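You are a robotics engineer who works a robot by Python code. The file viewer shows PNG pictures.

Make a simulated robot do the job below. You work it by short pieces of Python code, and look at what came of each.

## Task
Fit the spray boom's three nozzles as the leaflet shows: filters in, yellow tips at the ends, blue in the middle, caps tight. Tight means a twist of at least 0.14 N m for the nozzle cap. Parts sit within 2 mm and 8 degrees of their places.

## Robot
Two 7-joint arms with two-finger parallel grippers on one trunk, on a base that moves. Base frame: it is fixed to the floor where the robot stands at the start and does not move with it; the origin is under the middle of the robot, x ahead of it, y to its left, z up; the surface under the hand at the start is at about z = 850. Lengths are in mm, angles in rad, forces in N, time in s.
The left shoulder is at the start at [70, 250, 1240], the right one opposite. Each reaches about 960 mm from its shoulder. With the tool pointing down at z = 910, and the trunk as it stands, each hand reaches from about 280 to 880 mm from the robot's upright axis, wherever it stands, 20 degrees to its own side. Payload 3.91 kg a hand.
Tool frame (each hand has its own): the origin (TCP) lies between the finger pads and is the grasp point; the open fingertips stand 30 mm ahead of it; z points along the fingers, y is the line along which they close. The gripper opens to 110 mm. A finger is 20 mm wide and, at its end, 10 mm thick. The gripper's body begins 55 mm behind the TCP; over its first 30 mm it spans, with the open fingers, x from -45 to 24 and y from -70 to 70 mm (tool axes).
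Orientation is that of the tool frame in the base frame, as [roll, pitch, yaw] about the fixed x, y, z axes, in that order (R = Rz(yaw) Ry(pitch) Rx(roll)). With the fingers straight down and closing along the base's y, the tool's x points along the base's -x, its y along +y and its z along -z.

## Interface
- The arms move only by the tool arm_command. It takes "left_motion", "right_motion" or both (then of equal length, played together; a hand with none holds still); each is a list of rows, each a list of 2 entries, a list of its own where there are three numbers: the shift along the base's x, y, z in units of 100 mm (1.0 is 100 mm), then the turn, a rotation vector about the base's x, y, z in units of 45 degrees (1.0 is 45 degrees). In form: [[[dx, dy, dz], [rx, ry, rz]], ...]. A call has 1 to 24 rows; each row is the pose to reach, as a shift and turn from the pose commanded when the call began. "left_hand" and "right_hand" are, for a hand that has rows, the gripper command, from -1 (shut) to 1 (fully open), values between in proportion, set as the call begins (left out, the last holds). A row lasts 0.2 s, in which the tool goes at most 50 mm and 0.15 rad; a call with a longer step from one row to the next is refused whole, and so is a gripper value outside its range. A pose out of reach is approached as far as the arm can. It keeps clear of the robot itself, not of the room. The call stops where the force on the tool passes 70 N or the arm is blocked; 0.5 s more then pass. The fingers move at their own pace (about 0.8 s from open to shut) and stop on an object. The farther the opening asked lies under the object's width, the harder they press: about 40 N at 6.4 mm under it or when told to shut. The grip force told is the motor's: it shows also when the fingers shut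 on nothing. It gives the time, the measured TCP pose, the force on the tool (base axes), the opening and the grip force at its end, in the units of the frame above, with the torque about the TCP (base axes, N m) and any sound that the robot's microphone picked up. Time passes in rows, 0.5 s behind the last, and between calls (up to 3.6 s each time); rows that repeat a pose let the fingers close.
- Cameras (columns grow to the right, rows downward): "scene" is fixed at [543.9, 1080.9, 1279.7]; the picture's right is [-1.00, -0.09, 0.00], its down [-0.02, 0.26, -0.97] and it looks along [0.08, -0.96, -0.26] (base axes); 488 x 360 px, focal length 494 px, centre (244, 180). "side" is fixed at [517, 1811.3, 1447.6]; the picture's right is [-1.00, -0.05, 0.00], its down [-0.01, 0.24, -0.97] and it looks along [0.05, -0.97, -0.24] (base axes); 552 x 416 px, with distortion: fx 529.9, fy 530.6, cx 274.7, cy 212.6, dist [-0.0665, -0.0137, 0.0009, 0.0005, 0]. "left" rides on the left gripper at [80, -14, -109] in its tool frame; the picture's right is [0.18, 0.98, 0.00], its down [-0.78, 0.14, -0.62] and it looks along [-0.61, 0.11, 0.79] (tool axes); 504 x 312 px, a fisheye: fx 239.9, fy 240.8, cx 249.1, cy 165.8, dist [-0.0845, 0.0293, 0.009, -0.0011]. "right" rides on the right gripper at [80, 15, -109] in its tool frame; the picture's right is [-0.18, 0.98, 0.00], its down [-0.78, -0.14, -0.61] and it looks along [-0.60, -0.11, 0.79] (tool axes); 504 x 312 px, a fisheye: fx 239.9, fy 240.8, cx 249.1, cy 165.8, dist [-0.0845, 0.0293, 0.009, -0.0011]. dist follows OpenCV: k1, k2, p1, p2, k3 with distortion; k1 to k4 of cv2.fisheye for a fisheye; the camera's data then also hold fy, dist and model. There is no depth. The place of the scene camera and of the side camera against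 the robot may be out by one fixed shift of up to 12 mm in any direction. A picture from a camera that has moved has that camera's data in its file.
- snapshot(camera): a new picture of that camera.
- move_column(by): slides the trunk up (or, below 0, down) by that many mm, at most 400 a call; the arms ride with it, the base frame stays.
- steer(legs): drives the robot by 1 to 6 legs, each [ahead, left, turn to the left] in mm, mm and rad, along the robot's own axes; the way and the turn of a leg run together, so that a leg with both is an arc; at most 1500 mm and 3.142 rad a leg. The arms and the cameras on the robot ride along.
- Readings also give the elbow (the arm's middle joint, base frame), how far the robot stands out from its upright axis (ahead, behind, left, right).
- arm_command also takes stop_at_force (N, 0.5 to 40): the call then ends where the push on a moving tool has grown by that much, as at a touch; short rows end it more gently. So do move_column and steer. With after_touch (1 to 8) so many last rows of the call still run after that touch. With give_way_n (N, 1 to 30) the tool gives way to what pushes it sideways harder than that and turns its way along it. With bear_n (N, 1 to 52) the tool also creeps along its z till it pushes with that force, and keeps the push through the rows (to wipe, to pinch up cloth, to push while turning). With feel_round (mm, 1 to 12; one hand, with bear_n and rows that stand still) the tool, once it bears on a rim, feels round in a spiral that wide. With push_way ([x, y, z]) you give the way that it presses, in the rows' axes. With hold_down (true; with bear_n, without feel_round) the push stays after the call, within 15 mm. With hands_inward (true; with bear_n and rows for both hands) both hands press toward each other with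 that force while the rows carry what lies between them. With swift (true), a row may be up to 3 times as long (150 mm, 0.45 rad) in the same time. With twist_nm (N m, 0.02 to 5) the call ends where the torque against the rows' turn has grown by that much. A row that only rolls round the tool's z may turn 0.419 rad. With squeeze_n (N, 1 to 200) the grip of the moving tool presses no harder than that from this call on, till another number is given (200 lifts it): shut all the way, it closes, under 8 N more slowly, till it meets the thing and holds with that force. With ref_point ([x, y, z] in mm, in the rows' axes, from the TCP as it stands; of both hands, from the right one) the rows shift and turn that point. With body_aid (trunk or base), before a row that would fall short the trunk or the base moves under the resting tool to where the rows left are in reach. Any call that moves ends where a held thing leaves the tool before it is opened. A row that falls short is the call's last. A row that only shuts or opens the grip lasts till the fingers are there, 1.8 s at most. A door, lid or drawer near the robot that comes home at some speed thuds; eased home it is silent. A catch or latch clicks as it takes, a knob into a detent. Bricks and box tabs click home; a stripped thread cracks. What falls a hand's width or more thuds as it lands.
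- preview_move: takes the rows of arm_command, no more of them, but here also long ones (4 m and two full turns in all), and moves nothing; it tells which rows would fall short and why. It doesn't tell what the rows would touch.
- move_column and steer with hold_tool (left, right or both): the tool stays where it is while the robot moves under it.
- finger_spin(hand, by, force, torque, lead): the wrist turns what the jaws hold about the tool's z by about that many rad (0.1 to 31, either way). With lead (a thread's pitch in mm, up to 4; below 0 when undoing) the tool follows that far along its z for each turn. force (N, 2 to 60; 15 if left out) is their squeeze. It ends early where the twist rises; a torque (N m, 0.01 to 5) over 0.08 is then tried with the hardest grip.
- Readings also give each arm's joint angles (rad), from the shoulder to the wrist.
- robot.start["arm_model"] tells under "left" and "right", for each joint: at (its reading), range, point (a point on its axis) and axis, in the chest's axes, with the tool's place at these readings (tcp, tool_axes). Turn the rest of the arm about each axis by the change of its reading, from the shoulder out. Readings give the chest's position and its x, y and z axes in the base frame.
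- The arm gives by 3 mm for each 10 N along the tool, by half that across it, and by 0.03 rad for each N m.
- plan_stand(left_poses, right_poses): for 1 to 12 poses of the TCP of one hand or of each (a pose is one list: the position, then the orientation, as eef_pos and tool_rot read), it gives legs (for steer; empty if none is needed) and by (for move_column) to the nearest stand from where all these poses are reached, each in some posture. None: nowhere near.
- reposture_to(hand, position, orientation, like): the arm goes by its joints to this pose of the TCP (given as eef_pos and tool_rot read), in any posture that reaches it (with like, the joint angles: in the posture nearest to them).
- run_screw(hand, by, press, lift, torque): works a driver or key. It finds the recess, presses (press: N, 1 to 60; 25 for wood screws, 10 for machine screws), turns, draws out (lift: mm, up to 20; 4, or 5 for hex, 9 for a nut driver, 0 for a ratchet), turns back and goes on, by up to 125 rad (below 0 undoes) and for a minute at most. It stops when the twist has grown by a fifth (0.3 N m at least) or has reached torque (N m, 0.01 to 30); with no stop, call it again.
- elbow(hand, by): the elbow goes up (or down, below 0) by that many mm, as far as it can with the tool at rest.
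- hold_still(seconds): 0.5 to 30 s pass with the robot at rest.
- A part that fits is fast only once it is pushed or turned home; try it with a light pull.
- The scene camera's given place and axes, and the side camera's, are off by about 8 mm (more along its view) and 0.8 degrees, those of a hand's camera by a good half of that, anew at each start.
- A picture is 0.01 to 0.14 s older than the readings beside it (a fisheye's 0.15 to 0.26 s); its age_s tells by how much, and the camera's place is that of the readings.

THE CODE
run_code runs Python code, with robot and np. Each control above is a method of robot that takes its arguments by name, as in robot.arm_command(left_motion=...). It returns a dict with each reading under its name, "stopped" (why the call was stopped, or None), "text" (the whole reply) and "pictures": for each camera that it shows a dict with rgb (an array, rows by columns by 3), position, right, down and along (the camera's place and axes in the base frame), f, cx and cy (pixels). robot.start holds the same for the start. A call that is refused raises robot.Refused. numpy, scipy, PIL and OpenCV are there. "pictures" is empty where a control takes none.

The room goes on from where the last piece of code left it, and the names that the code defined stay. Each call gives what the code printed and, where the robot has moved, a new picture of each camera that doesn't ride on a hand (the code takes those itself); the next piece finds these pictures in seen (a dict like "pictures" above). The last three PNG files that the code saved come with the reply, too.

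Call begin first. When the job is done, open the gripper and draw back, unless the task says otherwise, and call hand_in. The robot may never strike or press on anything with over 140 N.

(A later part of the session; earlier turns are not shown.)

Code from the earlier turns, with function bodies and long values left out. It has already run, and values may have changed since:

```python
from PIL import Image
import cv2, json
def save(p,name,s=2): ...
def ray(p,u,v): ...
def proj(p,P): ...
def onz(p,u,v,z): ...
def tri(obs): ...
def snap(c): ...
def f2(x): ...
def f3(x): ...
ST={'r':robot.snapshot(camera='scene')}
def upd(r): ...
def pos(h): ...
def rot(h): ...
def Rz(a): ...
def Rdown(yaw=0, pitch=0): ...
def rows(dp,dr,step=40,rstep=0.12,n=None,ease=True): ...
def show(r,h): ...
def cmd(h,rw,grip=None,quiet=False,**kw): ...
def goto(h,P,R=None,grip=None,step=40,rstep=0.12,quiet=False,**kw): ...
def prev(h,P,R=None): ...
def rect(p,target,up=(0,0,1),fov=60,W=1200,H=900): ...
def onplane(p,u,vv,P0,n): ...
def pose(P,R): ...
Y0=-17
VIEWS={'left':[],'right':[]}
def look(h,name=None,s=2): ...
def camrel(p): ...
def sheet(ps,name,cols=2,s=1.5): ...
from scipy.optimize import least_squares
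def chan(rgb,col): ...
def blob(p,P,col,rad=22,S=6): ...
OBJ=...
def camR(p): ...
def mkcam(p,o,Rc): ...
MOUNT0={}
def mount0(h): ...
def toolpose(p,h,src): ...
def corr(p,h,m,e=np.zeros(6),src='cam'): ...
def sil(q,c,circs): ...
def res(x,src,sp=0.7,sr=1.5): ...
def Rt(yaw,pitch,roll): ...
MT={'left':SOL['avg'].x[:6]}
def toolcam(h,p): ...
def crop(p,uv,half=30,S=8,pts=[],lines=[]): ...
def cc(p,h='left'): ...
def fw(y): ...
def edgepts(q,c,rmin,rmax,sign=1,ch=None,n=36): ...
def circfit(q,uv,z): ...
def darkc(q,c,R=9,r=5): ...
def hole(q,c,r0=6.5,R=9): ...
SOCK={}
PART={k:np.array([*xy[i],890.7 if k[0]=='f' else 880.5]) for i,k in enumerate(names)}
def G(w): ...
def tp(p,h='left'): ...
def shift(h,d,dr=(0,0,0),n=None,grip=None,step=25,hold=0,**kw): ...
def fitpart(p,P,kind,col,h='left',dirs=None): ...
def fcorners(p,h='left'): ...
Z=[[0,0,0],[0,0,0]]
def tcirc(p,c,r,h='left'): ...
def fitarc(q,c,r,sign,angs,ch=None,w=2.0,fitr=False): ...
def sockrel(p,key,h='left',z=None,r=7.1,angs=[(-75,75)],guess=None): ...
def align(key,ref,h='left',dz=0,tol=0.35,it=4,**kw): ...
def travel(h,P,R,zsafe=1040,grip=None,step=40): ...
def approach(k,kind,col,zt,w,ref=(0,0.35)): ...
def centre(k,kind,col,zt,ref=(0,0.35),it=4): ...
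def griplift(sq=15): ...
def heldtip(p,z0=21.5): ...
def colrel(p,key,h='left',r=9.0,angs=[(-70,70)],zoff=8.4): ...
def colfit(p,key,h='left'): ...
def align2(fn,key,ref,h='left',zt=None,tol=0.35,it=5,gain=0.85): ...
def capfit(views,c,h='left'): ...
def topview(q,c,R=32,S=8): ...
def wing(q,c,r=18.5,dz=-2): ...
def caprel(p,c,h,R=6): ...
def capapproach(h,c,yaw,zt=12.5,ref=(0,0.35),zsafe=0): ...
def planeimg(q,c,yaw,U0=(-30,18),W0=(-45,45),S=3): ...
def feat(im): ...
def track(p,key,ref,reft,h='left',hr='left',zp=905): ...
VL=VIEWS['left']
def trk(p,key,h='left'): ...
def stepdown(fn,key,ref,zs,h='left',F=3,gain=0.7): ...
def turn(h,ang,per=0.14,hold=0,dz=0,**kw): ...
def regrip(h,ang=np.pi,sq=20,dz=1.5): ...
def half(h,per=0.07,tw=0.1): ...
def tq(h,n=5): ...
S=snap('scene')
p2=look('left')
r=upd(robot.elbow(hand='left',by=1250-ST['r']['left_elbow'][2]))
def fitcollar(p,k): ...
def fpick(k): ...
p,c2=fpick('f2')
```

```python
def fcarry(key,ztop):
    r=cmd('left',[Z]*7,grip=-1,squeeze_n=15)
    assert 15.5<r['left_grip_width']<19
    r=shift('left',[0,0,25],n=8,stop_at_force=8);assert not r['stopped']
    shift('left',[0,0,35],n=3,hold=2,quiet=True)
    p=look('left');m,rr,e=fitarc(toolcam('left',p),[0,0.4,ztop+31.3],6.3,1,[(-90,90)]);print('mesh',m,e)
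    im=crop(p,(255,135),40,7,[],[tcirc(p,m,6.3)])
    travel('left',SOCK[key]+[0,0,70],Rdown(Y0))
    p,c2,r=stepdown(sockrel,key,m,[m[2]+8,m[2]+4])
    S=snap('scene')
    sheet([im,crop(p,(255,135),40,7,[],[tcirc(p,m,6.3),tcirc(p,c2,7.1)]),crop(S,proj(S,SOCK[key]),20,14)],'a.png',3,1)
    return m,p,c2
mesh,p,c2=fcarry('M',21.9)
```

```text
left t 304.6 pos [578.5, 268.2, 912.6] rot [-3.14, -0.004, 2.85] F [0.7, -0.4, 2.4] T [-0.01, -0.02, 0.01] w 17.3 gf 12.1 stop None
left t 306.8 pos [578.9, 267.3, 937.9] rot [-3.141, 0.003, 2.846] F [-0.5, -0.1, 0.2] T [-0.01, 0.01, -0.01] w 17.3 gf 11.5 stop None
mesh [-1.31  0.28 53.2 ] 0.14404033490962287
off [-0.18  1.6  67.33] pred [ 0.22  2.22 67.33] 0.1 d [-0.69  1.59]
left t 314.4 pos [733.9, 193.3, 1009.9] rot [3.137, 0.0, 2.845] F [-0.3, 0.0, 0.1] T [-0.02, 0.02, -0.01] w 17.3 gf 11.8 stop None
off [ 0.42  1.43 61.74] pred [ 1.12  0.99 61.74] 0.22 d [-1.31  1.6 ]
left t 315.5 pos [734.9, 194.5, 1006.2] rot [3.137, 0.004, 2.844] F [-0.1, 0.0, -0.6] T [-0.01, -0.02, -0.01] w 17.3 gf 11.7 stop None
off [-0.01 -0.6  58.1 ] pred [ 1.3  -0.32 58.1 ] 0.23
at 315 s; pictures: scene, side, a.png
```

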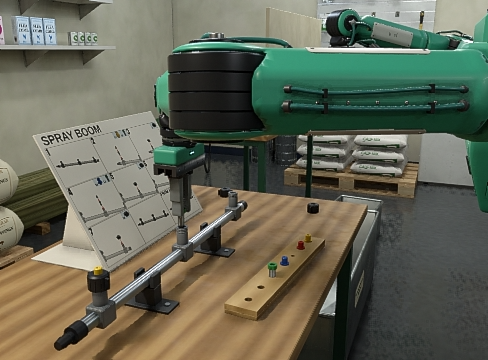

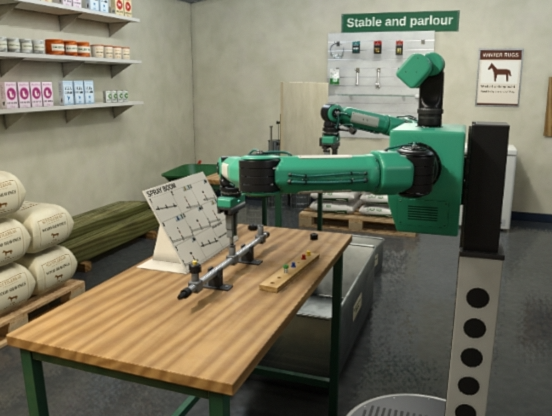

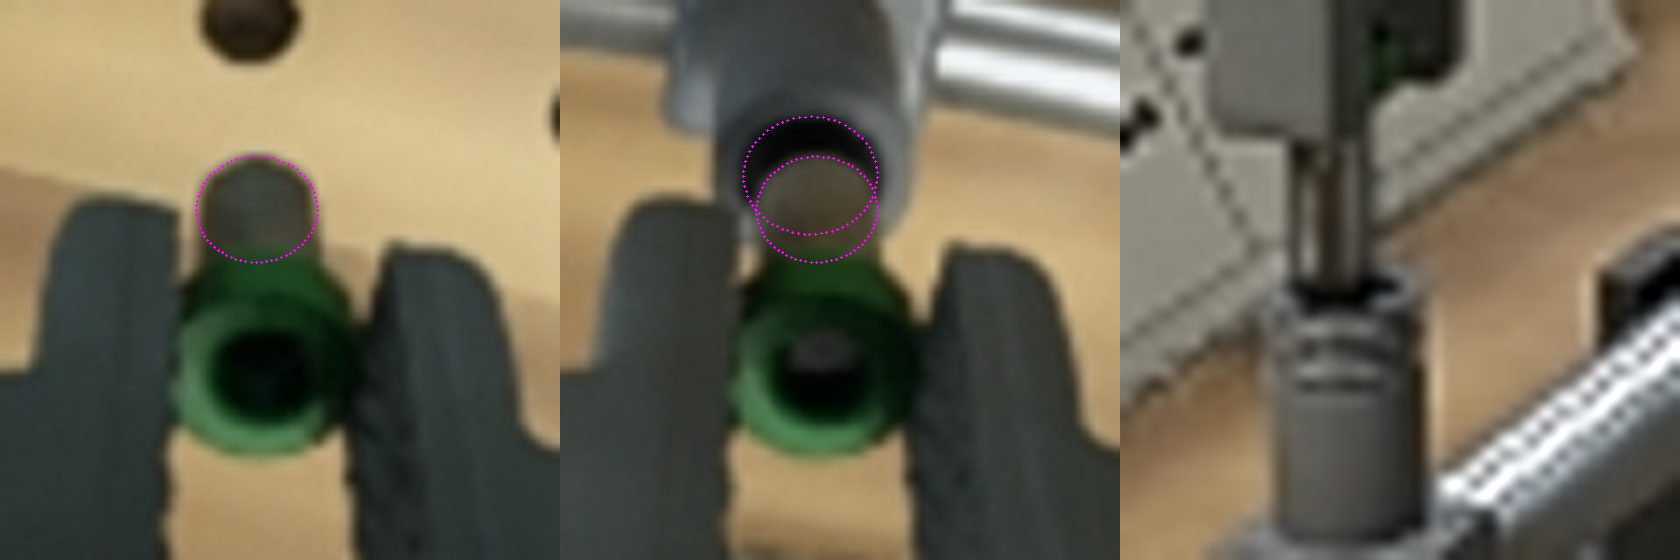

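```python
def fine(fn,key,ref,h='left',tol=0.55,it=7,gain=0.6,dz=0):
    for i in range(it):
        p=look(h);c2,c,e=fn(p,key,h);d=tp(p,h)[1].apply((c2-ref)*[1,1,0]);print('off',c2,round(float(e),2),'d',d[:2])
        if np.hypot(*d[:2])<tol: return p,c2,True
        r=shift(h,[d[0]*gain,d[1]*gain,dz],n=3,quiet=True,stop_at_force=3)
        if r['stopped']: print('touch');return p,c2,False
    return p,c2,False
p,c2,ok=fine(sockrel,'M',mesh,dz=-0.3)
if ok:
    r=shift('left',[0,0,-10],n=8,stop_at_force=3)
    if not r['stopped']: r=shift('left',[0,0,-22],n=22,stop_at_force=4)
p=look('left');S=snap('scene')
sheet([crop(p,(255,135),40,8),crop(S,proj(S,SOCK['M']),20,16)],'a.png',2,1)
```

```text
off [-0.02 -0.66 58.1 ] 0.25 d [-1.5  -0.53]
off [-0.63 -1.46 57.89] 0.26 d [-1.16 -1.46]
off [-0.53 -0.01 55.89] 0.29 d [-0.82 -0.05]
off [-1.72  0.12 57.85] 0.27 d [ 0.35 -0.27]
left t 322.4 pos [733.2, 195.0, 995.7] rot [3.14, -0.003, 2.84] F [0.0, -1.3, 0.9] T [0.02, -0.01, 0.01] w 17.3 gf 12.4 stop None
left t 326.5 pos [732.4, 195.9, 980.5] rot [3.141, -0.001, 2.84] F [0.0, -0.1, -0.6] T [0.02, 0.02, 0.01] w 17.3 gf 11.8 stop stopped in row 18 (left hand): the force on the tool changed by as much as was asked; the commanded pose now lies on the row's line, as far along as the tool got
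at 326 s; pictures: scene, side, a.png
```

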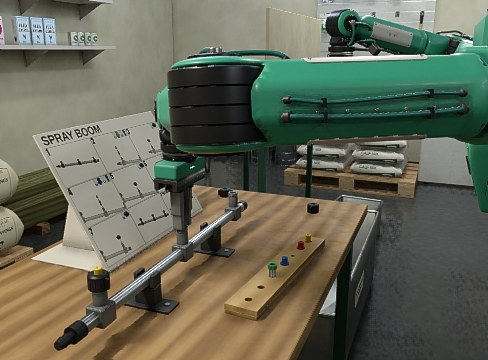

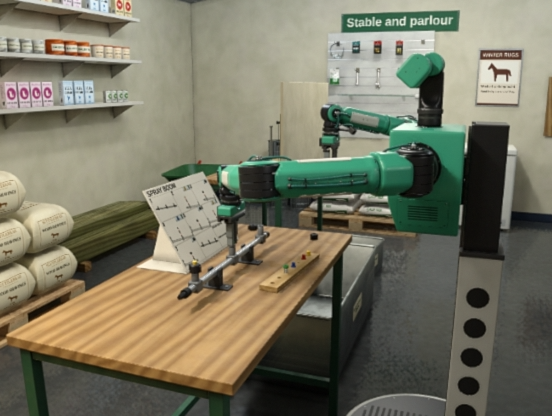

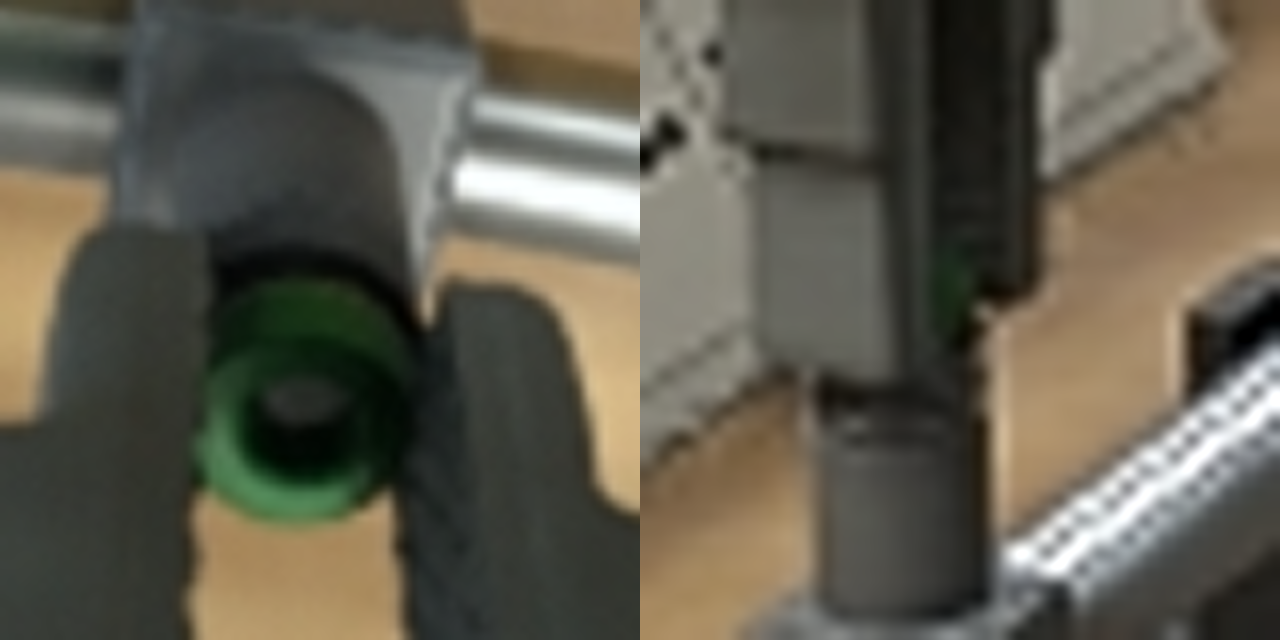

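```python
def release(key,w,h='left'):
    cmd(h,[Z]*3,grip=G(w),quiet=True)
    shift(h,[0,0,27],n=4,hold=2,quiet=True)
    p=look(h);S=snap('scene')
    sheet([crop(p,(255,135),40,8),crop(S,proj(S,SOCK[key]),20,16)],'a.png',2,1);return p
pM=release('M',32);print(colfit(pM,'M'),trk(pM,'M'))
def fittip(p,k):
    col=OBJ[k][0];c,e,ls=fitpart(p,PART[k],'t',col);P,Rr=tp(p)
    return Rr.inv().apply(c-P),Rr.inv().apply(PART[k]-P),e
def tpick(k):
    travel('left',PART[k]+[0,0,42],Rdown(Y0),grip=G(27))
    ref=np.array([0,0.35,0])
    p,c2,r=stepdown(lambda p,k,h:fittip(p,k),k,ref,[33,21.5],F=5)
    assert not r['stopped']
    for i in range(4):
        if abs(c2[0]-ref[0])<1.0 and abs(c2[1]-ref[1])<0.6: break
        d=tp(p)[1].apply((c2-ref)*[.7,.7,0]);shift('left',[d[0],d[1],0],n=3,quiet=True,stop_at_force=5)
        p=look('left');c2,c,e=fittip(p,k);print(c2,c,e)
    sheet([crop(p,(255,145),40,8,fcorners(p),[tcirc(p,c2,6),tcirc(p,c2+[0,0,13.3],8.9)])],'b.png',1,1)
    return p,c2
p,ct=tpick('blue')
```

```text
(array([-2.39,  0.07, 58.91]), array([-1.11, -0.11, 58.91]), np.float64(0.3946890808209569)) (array([-0.86, -0.62, 59.21]), array([-1.11, -0.11, 59.21]), np.float32(0.94311297))
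off [-4.13 -3.56 40.95] pred [-4.48 -2.02 40.95] 0.2 d [ 2.8  -4.95]
left t 334.4 pos [537.0, 165.5, 915.4] rot [-3.14, -0.003, 2.843] F [-0.1, 0.4, 0.4] T [0.01, 0.0, 0.01] w 26.9 gf 0.2 stop None
off [ 0.7   0.05 35.69] pred [-0.03  0.96 35.68] 0.19 d [-0.75 -0.08]
left t 336.7 pos [537.2, 165.8, 899.3] rot [-3.14, -0.003, 2.843] F [-0.1, 1.2, -0.2] T [-0.02, 0.02, 0.04] w 26.9 gf 0.0 stop None
off [ 0.9   0.31 19.21] pred [ 0.2   0.84 19.21] 0.22
at 337 s; pictures: scene, side, a.png, b.png
```

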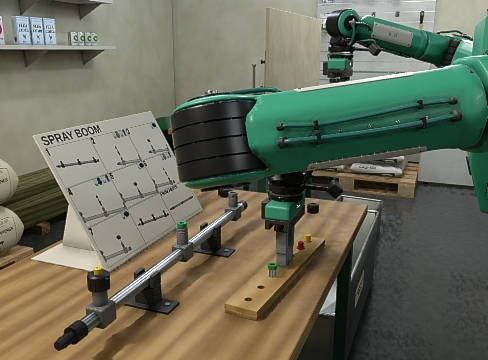

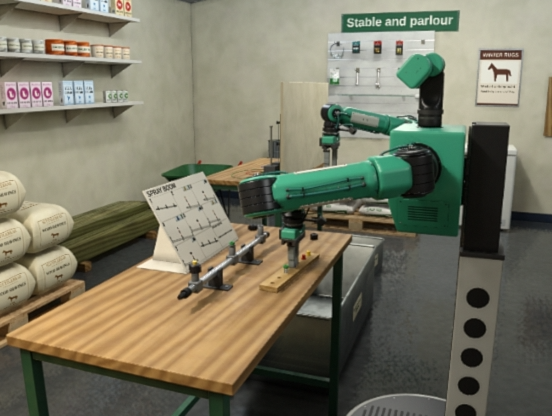

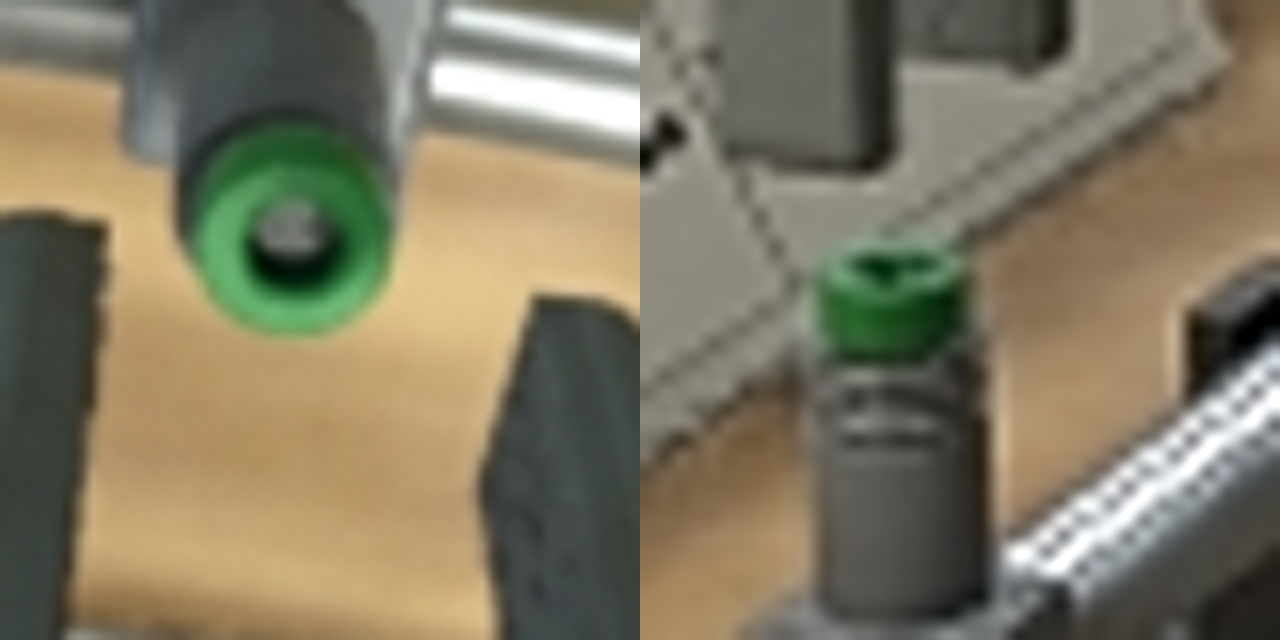

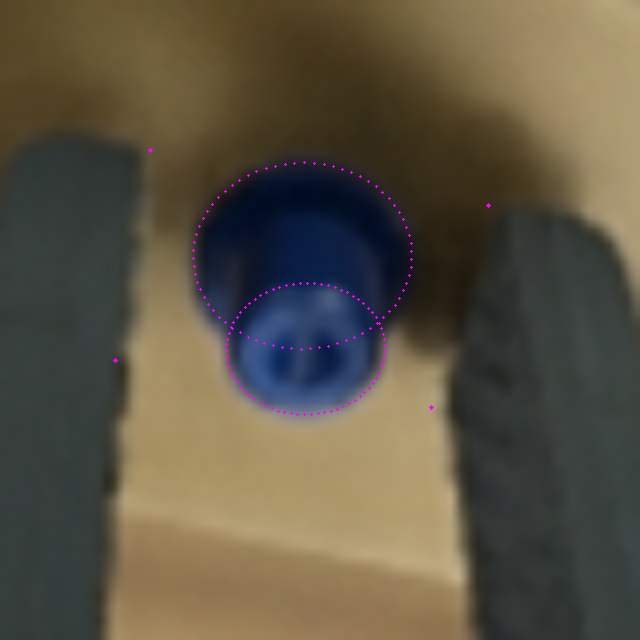

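```python
shift('left',[-0.3,0.1,2.3],n=3,stop_at_force=5)
p=look('left');ct,c,e=fittip(p,'blue');print(ct,c,e)
assert abs(ct[1]-0.35)<1.0 and abs(ct[0])<2
def tcarry(key,ct):
    r=cmd('left',[Z]*7,grip=-1,squeeze_n=15)
    assert 9.5<r['left_grip_width']<13
    r=shift('left',[0,0,16],n=6,stop_at_force=8);assert not r['stopped']
    shift('left',[0,0,40],n=3,hold=2,quiet=True)
    p=look('left');m,rr,e=fitarc(toolcam('left',p),[ct[0],0.35,ct[2]+13.3],8.9,1,[(-30,30)]);print('flange',m,e)
    m[1]=0.35
    im=crop(p,(255,145),40,7,[],[tcirc(p,m,8.9),tcirc(p,m-[0,0,13.3],6)])
    travel('left',SOCK[key]+[0,0,68],Rdown(Y0))
    p,c2,r=stepdown(colfit,key,m,[m[2]+23,m[2]+18])
    S=snap('scene')
    sheet([im,crop(p,(255,135),40,7,[],[tcirc(p,m,8.9),tcirc(p,c2,9)]),crop(S,proj(S,SOCK[key]+[0,0,10]),20,14)],'a.png',3,1)
    return m,p,c2
SOCK['M'][2]=949.0;SOCK['R'][2]=949.0
tipref,p,c2=tcarry('M',ct)
```

```text
left t 337.6 pos [537.9, 166.5, 903.4] rot [-3.139, -0.003, 2.845] F [-0.7, -0.1, 0.4] T [0.01, -0.01, 0.0] w 26.9 gf 0.0 stop None
[-0.58  0.48 22.86] [ 0.86 -0.19 22.87] 0.2861596337076784
left t 340.6 pos [537.6, 166.1, 903.4] rot [-3.141, -0.007, 2.842] F [-0.7, 0.3, 2.8] T [-0.02, 0.03, 0.0] w 10.5 gf 19.2 stop None
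left t 342.5 pos [536.0, 166.5, 918.5] rot [-3.141, -0.006, 2.845] F [0.8, -0.3, 0.1] T [0.01, 0.04, -0.01] w 10.5 gf 19.1 stop None
flange [ 0.09  0.09 36.16] 0.06911477129935621
off [-2.25  0.06 67.72] pred [-0.94 -0.42 67.72] 0.19 d [ 2.15 -0.97]
left t 349.5 pos [733.9, 193.8, 1007.7] rot [-3.137, 0.002, 2.843] F [0.3, -1.0, -0.4] T [0.03, -0.01, -0.01] w 10.5 gf 19.4 stop None
off [ 0.49 -0.6  58.55] pred [ 0.81  0.71 58.55] 0.27 d [-0.66 -0.79]
left t 350.6 pos [733.6, 194.7, 1003.5] rot [-3.137, 0.002, 2.843] F [-0.6, -0.3, -0.2] T [0.0, 0.01, -0.03] w 10.5 gf 19.0 stop None
off [ 0.02  0.1  53.6 ] pred [ 1.36  0.6  53.6 ] 0.25
at 351 s; pictures: scene, side, a.png
```

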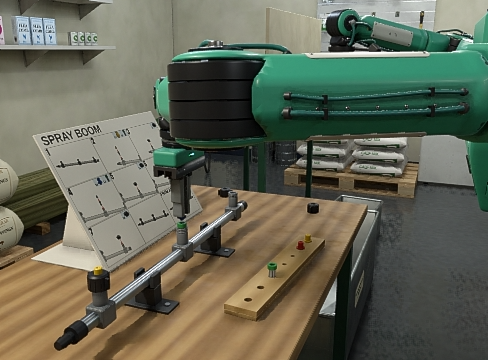

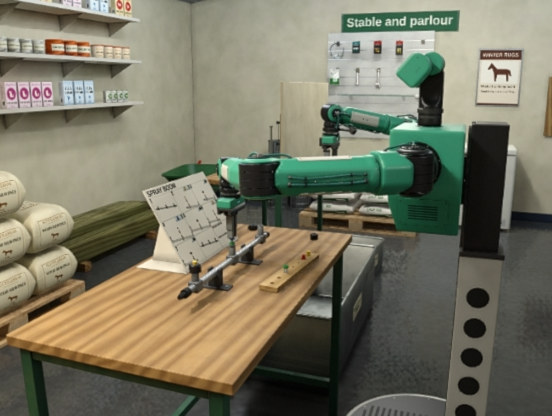

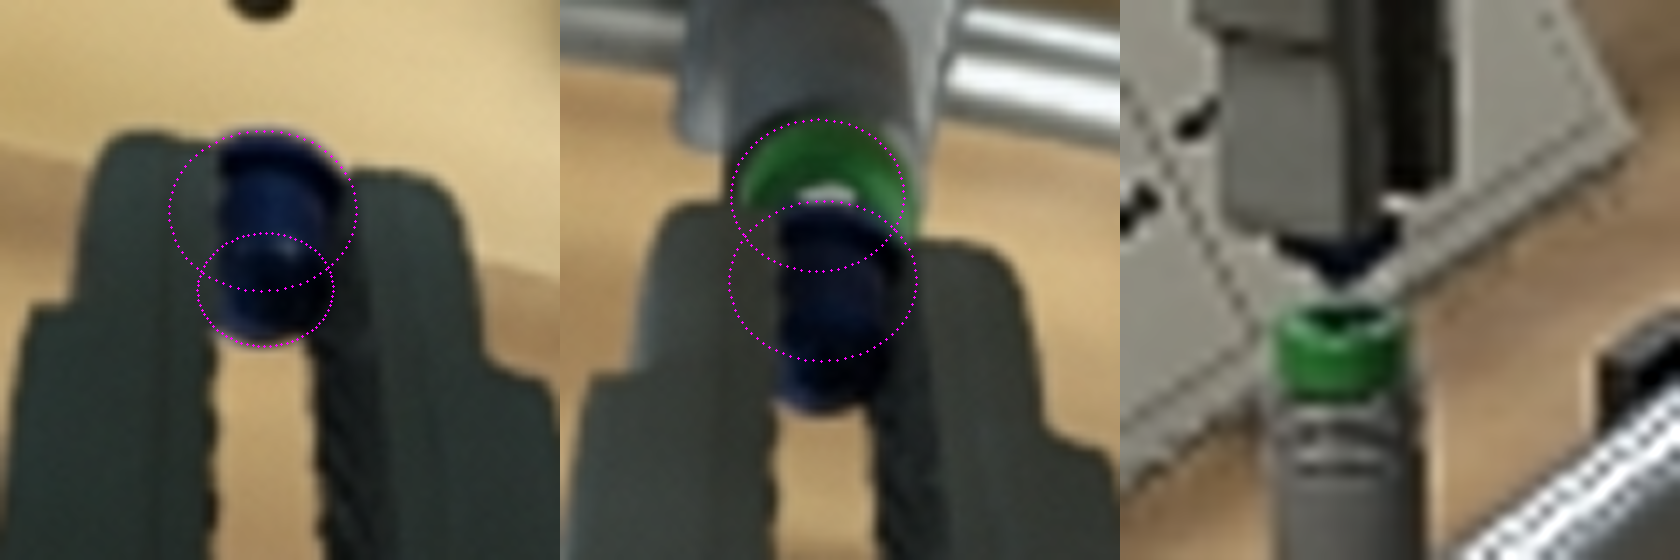

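```python
r=shift('left',[0,0,-13],n=15,stop_at_force=4)
p=look('left');S=snap('scene');print(colfit(p,'M'),tipref)
sheet([crop(p,(255,135),40,8),crop(S,proj(S,SOCK['M']+[0,0,10]),20,16)],'a.png',2,1)
```

```text
left t 353.9 pos [733.7, 194.0, 993.5] rot [-3.137, 0.002, 2.843] F [0.2, 0.1, -0.7] T [0.0, 0.02, 0.0] w 10.5 gf 19.3 stop stopped in row 14 (left hand): the force on the tool changed by as much as was asked; the commanded pose now lies on the row's line, as far along as the tool got
(array([-0.05, -0.36, 44.17]), array([ 0.54,  0.85, 44.17]), np.float64(0.2270205863531697)) [ 0.09  0.35 36.16]
at 354 s; pictures: scene, side, a.png
```

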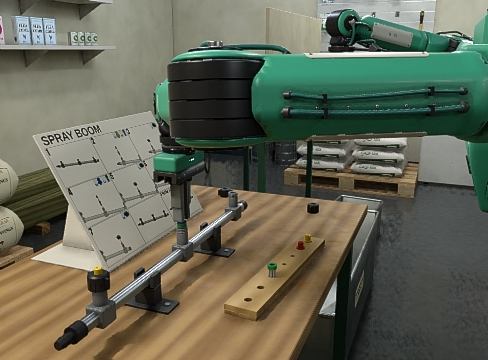

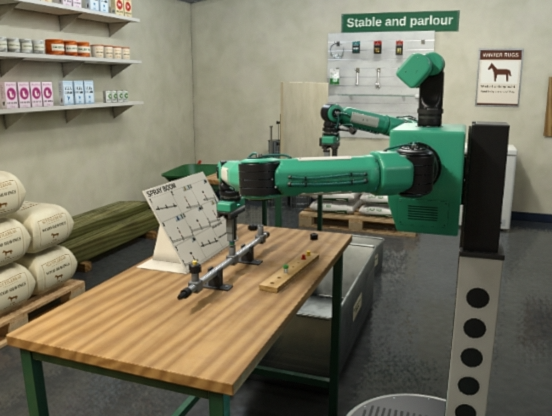

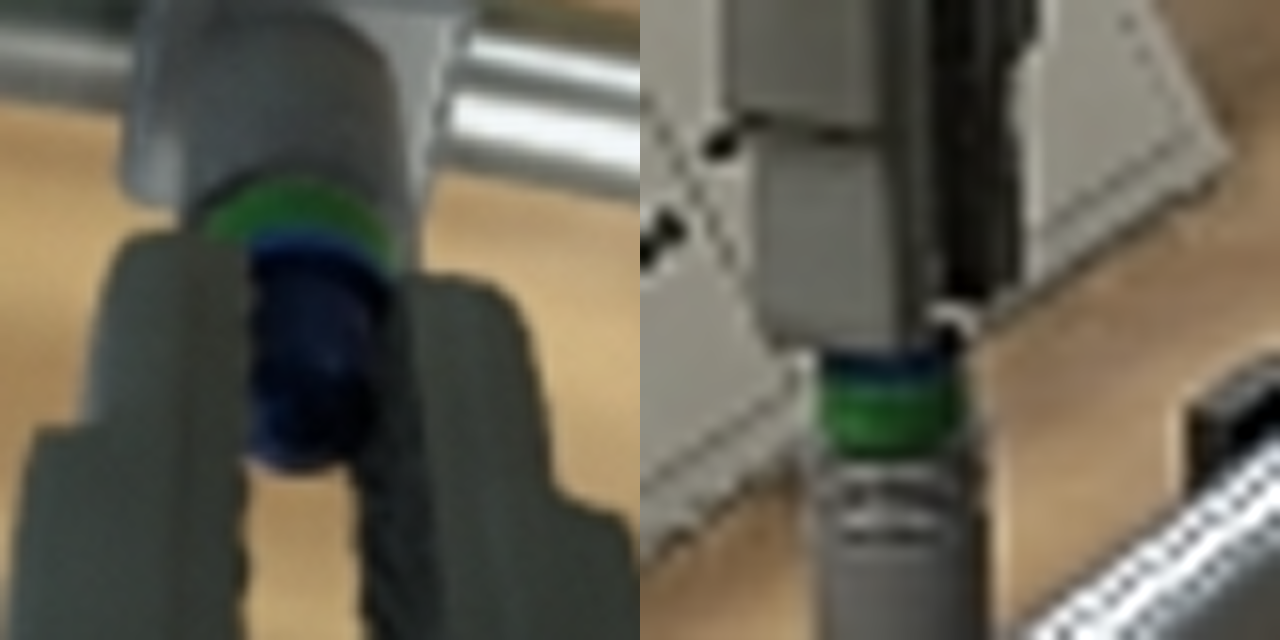

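```python
pM2=release('M',28)
goto('left',[700,170,1050],Rdown(Y0))
capB=np.array([461,-222,873.]);capC=np.array([716,-350,873.])
for i in range(11):
    for nm,c in (('B',capB),):
        pass
q=cc(VL[10]);print('B from left view',proj(q,capB))
prev('left',capB+[0,0,100],Rdown(Y0));prev('left',capB+[0,0,13],Rdown(Y0))
prev('right',capC+[0,0,13],Rdown(Y0));prev('right',SOCK['M']+[0,0,30],Rdown(Y0))
pr=look('right','b.png')
```

```text
left t 357.1 pos [700.5, 170.2, 1049.2] rot [3.14, 0.008, 2.845] F [0.4, 0.1, -0.6] T [0.01, -0.02, 0.04] w 27.8 gf 0.1 stop None
B from left view [  9.58 123.83]
left hand would fall short: row 8 (row 8: joint 2 at its end (1 is at the shoulder); short by 27.0 mm and 0.0 rad; no clear posture reaches the last pose from here; it does with the base -71.0 mm ahead and -71.0 to the left; it does with the tool turned by [-0.244, 0.07, 0.0] rad about the base axes; with body_aid the robot looks for a place from which the rows are in reach)
left hand would fall short: row 8 (row 8: joint 2 at its end (1 is at the shoulder); short by 33.0 mm and 0.0 rad; no clear posture reaches the last pose from here; it does with the base -71.0 mm ahead and -71.0 to the left; it does with the tool turned by [-0.244, 0.07, 0.0] rad about the base axes; with body_aid the robot looks for a place from which the rows are in reach)
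every row is in reach
right hand would fall short: row 7, 8 (row 7: the arm would meet the other arm; short by 58.0 mm and 0.0 rad; the last pose is in reach with the trunk moved by 200.0 mm; with body_aid the robot looks for a place from which the rows are in reach)
at 357 s; pictures: scene, side, a.png, b.png
```

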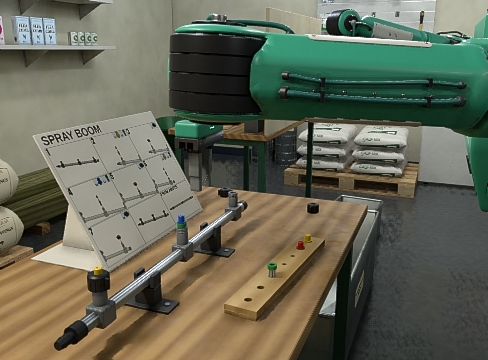

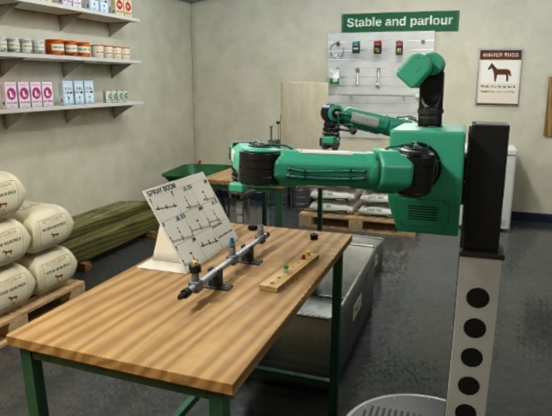

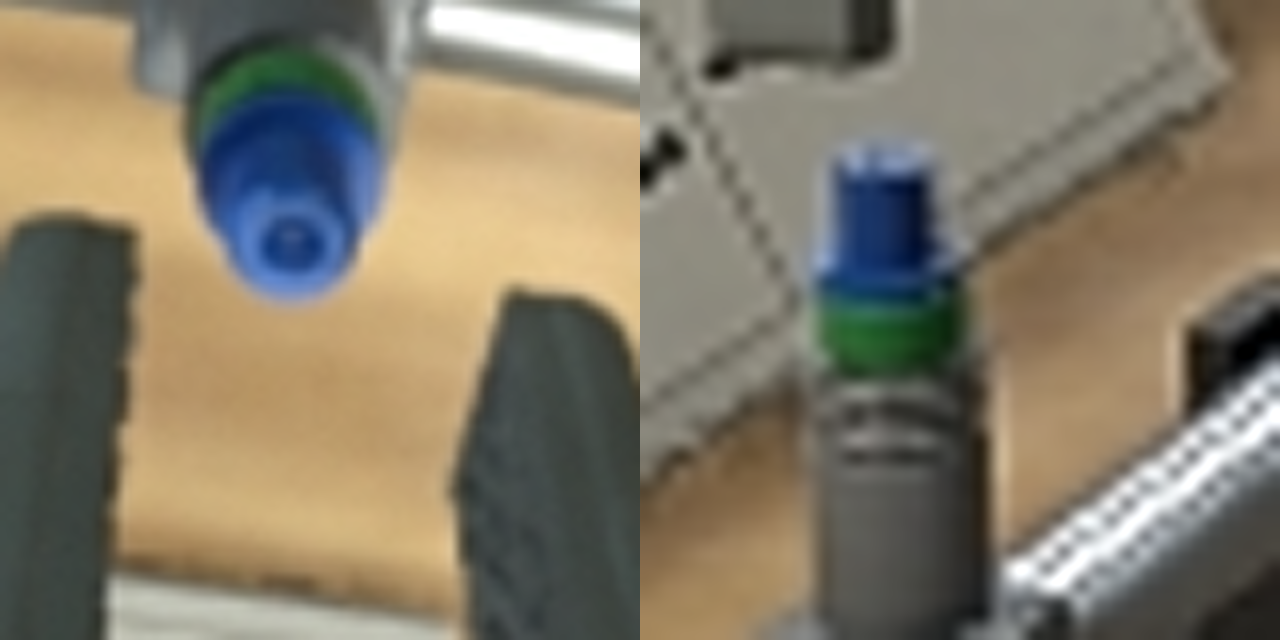

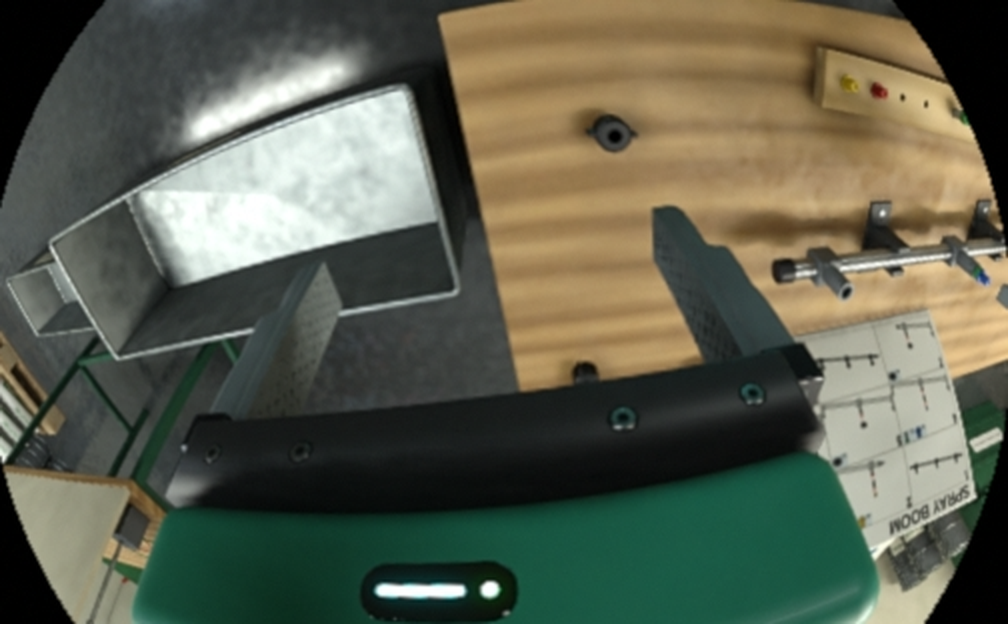

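```python
goto('left',[570,540,1220],Rdown(Y0),grip=G(60))
VIEWS['right']=[]
goto('right',[510,80,1080],Rdown(Y0),quiet=True)
for (P,y,pt,ro) in [((530,110,1010),-17,0,0),((520,90,950),-17,0,0),((535,170,950),-17,0,0),((500,100,960),-70,0,0),((515,110,965),-120,0,0),((515,110,965),-190,0,0),((530,110,1000),-110,0,0),((520,110,965),-30,0,0),((480,120,975),-17,22,0),((540,105,975),-17,-15,0),((520,110,985),-17,0,20),((520,120,985),-17,0,-20)]:
    r=goto('right',P,Rt(y,pt,ro),quiet=True)
    if r['stopped']: print(r['stopped']);break
    upd(robot.hold_still(seconds=0.5))
    p=look('right');print(p['tcp'],camrel(p)[0],p['j'])
goto('right',[510,60,1030],Rdown(Y0))
MOUNT0['right']=mount0('right');MT['right']=np.zeros(6)
OBSR={};rowsI=[]
for k in ('f3','red','y2'):
    rw=[]
    for i,p in enumerate(VIEWS['right']):
        b=blob(cc(p,'right'),PART[k]-[0,0,5],OBJ[k][0],rad=28)
        if b is None: rw.append(np.zeros((130,130,3),np.uint8));continue
        OBSR[i,k]=b[0];im=b[1].copy();cv2.putText(im,f'{i}{k}',(2,14),0,0.5,(0,0,0),1);rw.append(im)
    rowsI.append(np.hstack(rw))
Image.fromarray(np.vstack(rowsI)).save('a.png')
```

```text
left t 360.2 pos [564.1, 540.6, 1217.6] rot [3.138, 0.0, 2.846] F [0.4, 0.3, -0.4] T [-0.01, -0.01, -0.02] w 59.5 gf 0.0 stop None
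[ 531.   113.6 1012. ] [  79.4   13.3 -109.8] [1.67, 0.288, -1.747, 1.932, -1.539, 1.398, -1.508]
[517.6  89.7 950.2] [  79.3   15.5 -110.3] [1.583, 0.337, -1.829, 1.965, -1.665, 1.33, -1.503]
[536.3 171.7 948.4] [  78.6   15.4 -108.8] [1.567, 0.127, -1.806, 1.813, -1.639, 1.342, -1.445]
[501.2  96.1 962.5] [  79.8   14.9 -110.6] [1.583, 0.344, -1.799, 2.018, -1.662, 1.358, -0.541]
[515.8 111.5 964.4] [  80.2   14.4 -109.1] [1.578, 0.298, -1.775, 1.962, -1.639, 1.381, 0.332]
[513.8 110.7 965.1] [  82.    15.8 -109.7] [1.552, 0.304, -1.742, 1.965, -1.655, 1.421, 1.55]
[ 529.7  109.5 1000.1] [  80.5   16.7 -109.3] [1.611, 0.304, -1.709, 1.934, -1.581, 1.438, 0.108]
[520.3 109.8 966.2] [  79.7   15.1 -109.3] [1.574, 0.298, -1.772, 1.948, -1.644, 1.384, -1.26]
[480.5 120.9 973.4] [  78.7   13.8 -110.6] [1.665, 0.216, -1.894, 2.215, -2.033, 1.443, -1.061]
[540.  103.  975.1] [  80.1   15.4 -110.3] [1.555, 0.291, -1.735, 1.756, -1.361, 1.44, -1.709]
[519.3 108.9 987.4] [  79.8   16.3 -108.4] [1.527, 0.48, -1.707, 2.063, -1.693, 1.103, -1.548]
[520.3 121.4 984. ] [  79.8   14.9 -110.1] [1.679, 0.084, -1.852, 1.801, -1.482, 1.627, -1.449]
right t 392.2 pos [507.3, 56.4, 1029.2] rot [-3.14, -0.003, 2.846] F [-0.4, -0.8, -0.3] T [0.02, 0.0, 0.0] w 110.0 gf 0.0 stop None
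at 392 s; pictures: scene, side, a.png
```

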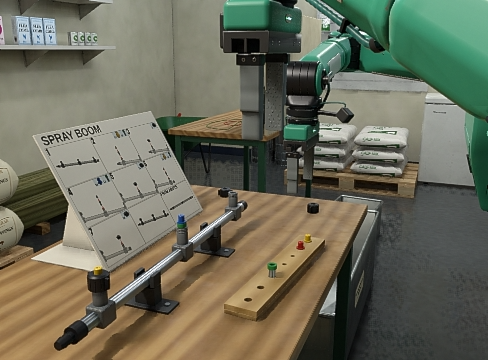

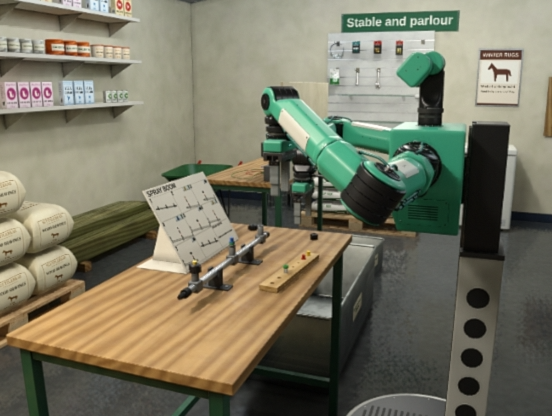

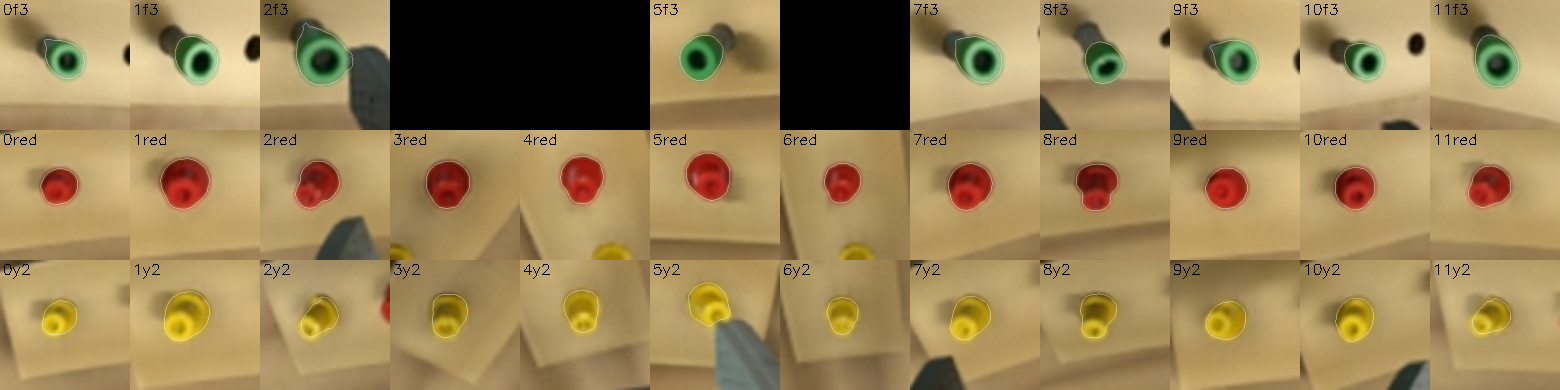

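```python
OR={k:v for k,v in OBSR.items() if k not in {(2,'f3'),(5,'y2'),(2,'y2')}}
VR=VIEWS['right'][:12];NR=12
def resR(x):
    m=x[:6];off=x[6:9];E=x[11:].reshape(-1,6)
    Q=[corr(VR[i],'right',m,E[i],'avg') for i in range(NR)];out=[]
    for (i,k),h in OR.items():
        c=PART[k]+off
        s=sil(Q[i],c,[(9.12,0),(9.12,-8.4)])+x[9] if k[0]=='f' else sil(Q[i],c,[(6.03,0),(8.9,-11.3),(8.9,-13.3)])+x[10]
        out.append((s-h)/0.4)
    out=np.concatenate(out);out=np.sign(out)*np.sqrt(2*(np.sqrt(1+out**2)-1))
    return np.concatenate([out,(E/[.7,.7,.7,1.5,1.5,1.5]).ravel(),m/[4,4,6,8,8,8],off/1.5])
s=least_squares(resR,np.zeros(11+6*NR),max_nfev=25);print(s.cost,s.x[:11],s.x[11:].reshape(-1,6).std(0));print(np.sqrt(np.diag(np.linalg.inv(s.jac.T@s.jac)))[:9])
MT['right']=s.x[:6]
p=VR[1];fc=fcorners(p,'right')
sheet([crop(p,fc[3],40,8,fc),crop(p,fc[1],40,8,fc)],'a.png',2,1)
CB=[]
for (y,ah,dz) in [(-17,-10,90),(-17,40,90),(-90,0,90)]:
    travel('right',capB+fw(y)*ah+[0,0,dz],Rdown(y),zsafe=1030 if not CB else 0,grip=G(60))
    CB.append(look('right'))
cB=capfit(CB,capB,'right');print([wing(cc(p,'right'),cB) for p in CB])
sheet([topview(cc(p,'right'),cB) for p in CB],'b.png',3,1)
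```

```text
132.29783155068003 [ -4.4    2.54   3.25  -1.96 -12.12   0.45   1.55  -0.75   0.99  -0.61  -0.44] [0.44 0.34 0.4  0.35 0.28 0.6 ]
[0.6  0.61 0.92 2.14 2.62 0.97 0.28 0.28 0.88]
[ 462.85 -218.33  872.77] [0.5, 0.6, 0.1]
[[ 462.55 -218.77    6.25    0.09]
 [ 463.27 -217.83    6.28    0.09]
 [ 462.74 -218.39    6.29    0.11]]
[61, 65, 65]
at 403 s; pictures: scene, side, a.png, b.png
```

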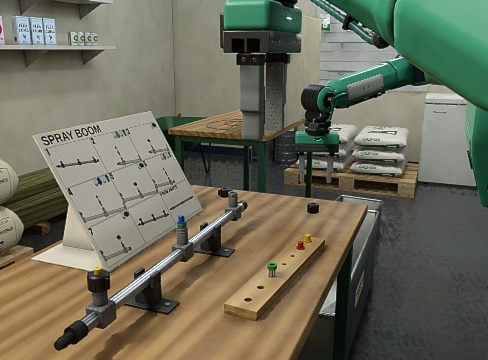

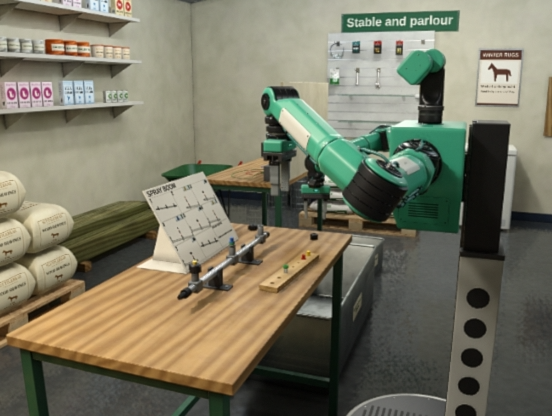

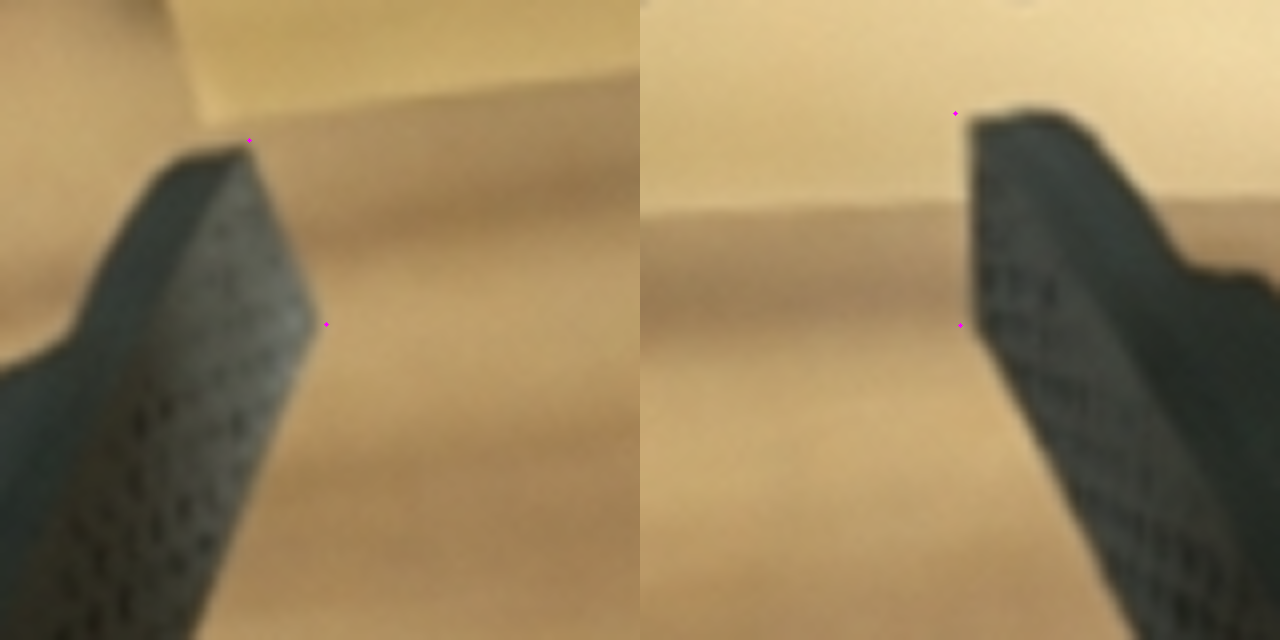

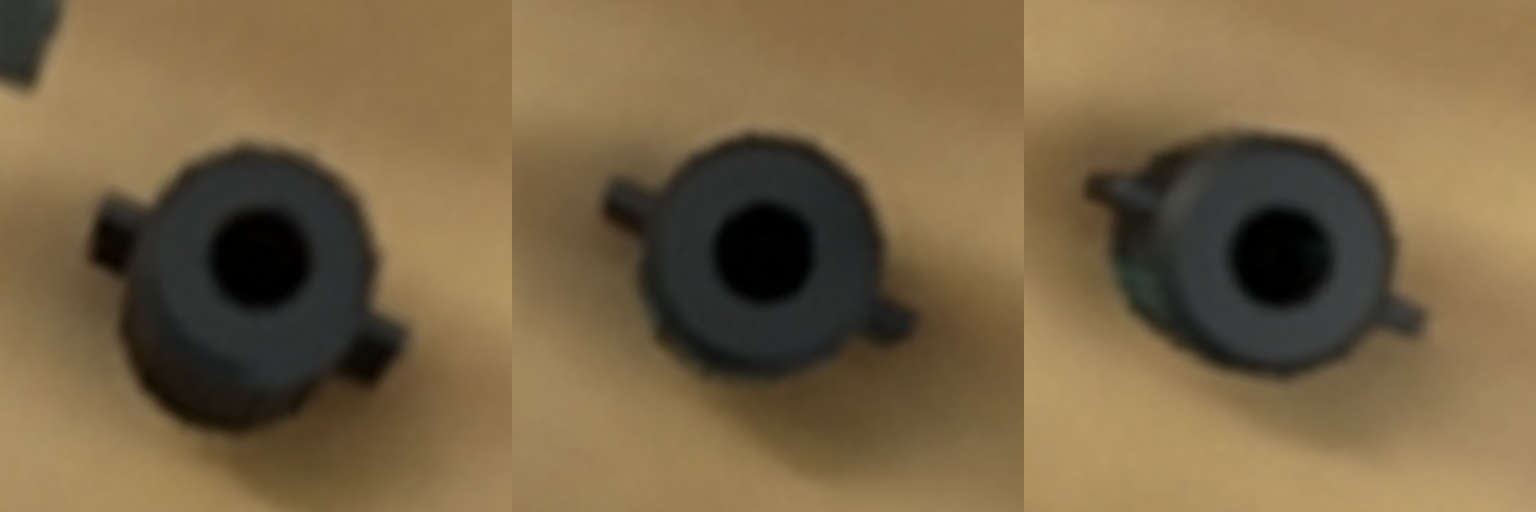

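```python
def stackref(key,col,h='right'):
    travel(h,SOCK[key]+[0,0,70],Rdown(Y0),zsafe=1050,grip=G(60))
    out=[];ims=[]
    for zt in (60,42):
        p=look(h);c2,c,e=colfit(p,key,h);d=tp(p,h)[1].apply(c2*[1,1,0])
        shift(h,[d[0]*.7,d[1]*.7,-(c2[2]-zt)],n=6,stop_at_force=4,quiet=True)
        p=look(h);c2,c,e=colfit(p,key,h)
        ct,et,ls=fitpart(p,SOCK[key]+[0,0,8.2+13.3],'t',col,h);P,Rr=tp(p,h);t=Rr.inv().apply(ct-P)
        print('collar',c2,round(e,2),'tip',t,round(et,2),'pred',c)
        out.append((p,c2,t));ims.append(crop(p,(250,140),40,8,[],ls+[tcirc(p,c2,9,h)]))
    sheet(ims,'a.png',2,1);return out
RM=stackref('M','b')
for p,c2,t in RM: print(trk(p,'M','right'))
print(ST['r']['right_joint angles'],ST['r']['right_elbow'])
```

```text
collar [ 1.97 -1.15 59.23] 0.2 tip [ 2.7  -0.1  38.03] 0.74 pred [ 3.24 -0.33 59.23]
collar [ 1.38 -0.23 41.7 ] 0.29 tip [ 1.9   0.94 20.5 ] 0.6 pred [ 2.63  0.86 41.7 ]
(array([ 0.24, -0.32, 59.52]), array([ 3.24, -0.33, 59.53]), np.float32(0.9221423))
(array([-0.12,  0.73, 42.  ]), array([ 2.63,  0.86, 42.  ]), np.float32(0.95497525))
[1.548, -0.148, -1.688, 1.009, -1.529, 1.464, -1.986] [476.1, -73.1, 1224.6]
at 413 s; pictures: scene, side, a.png
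```

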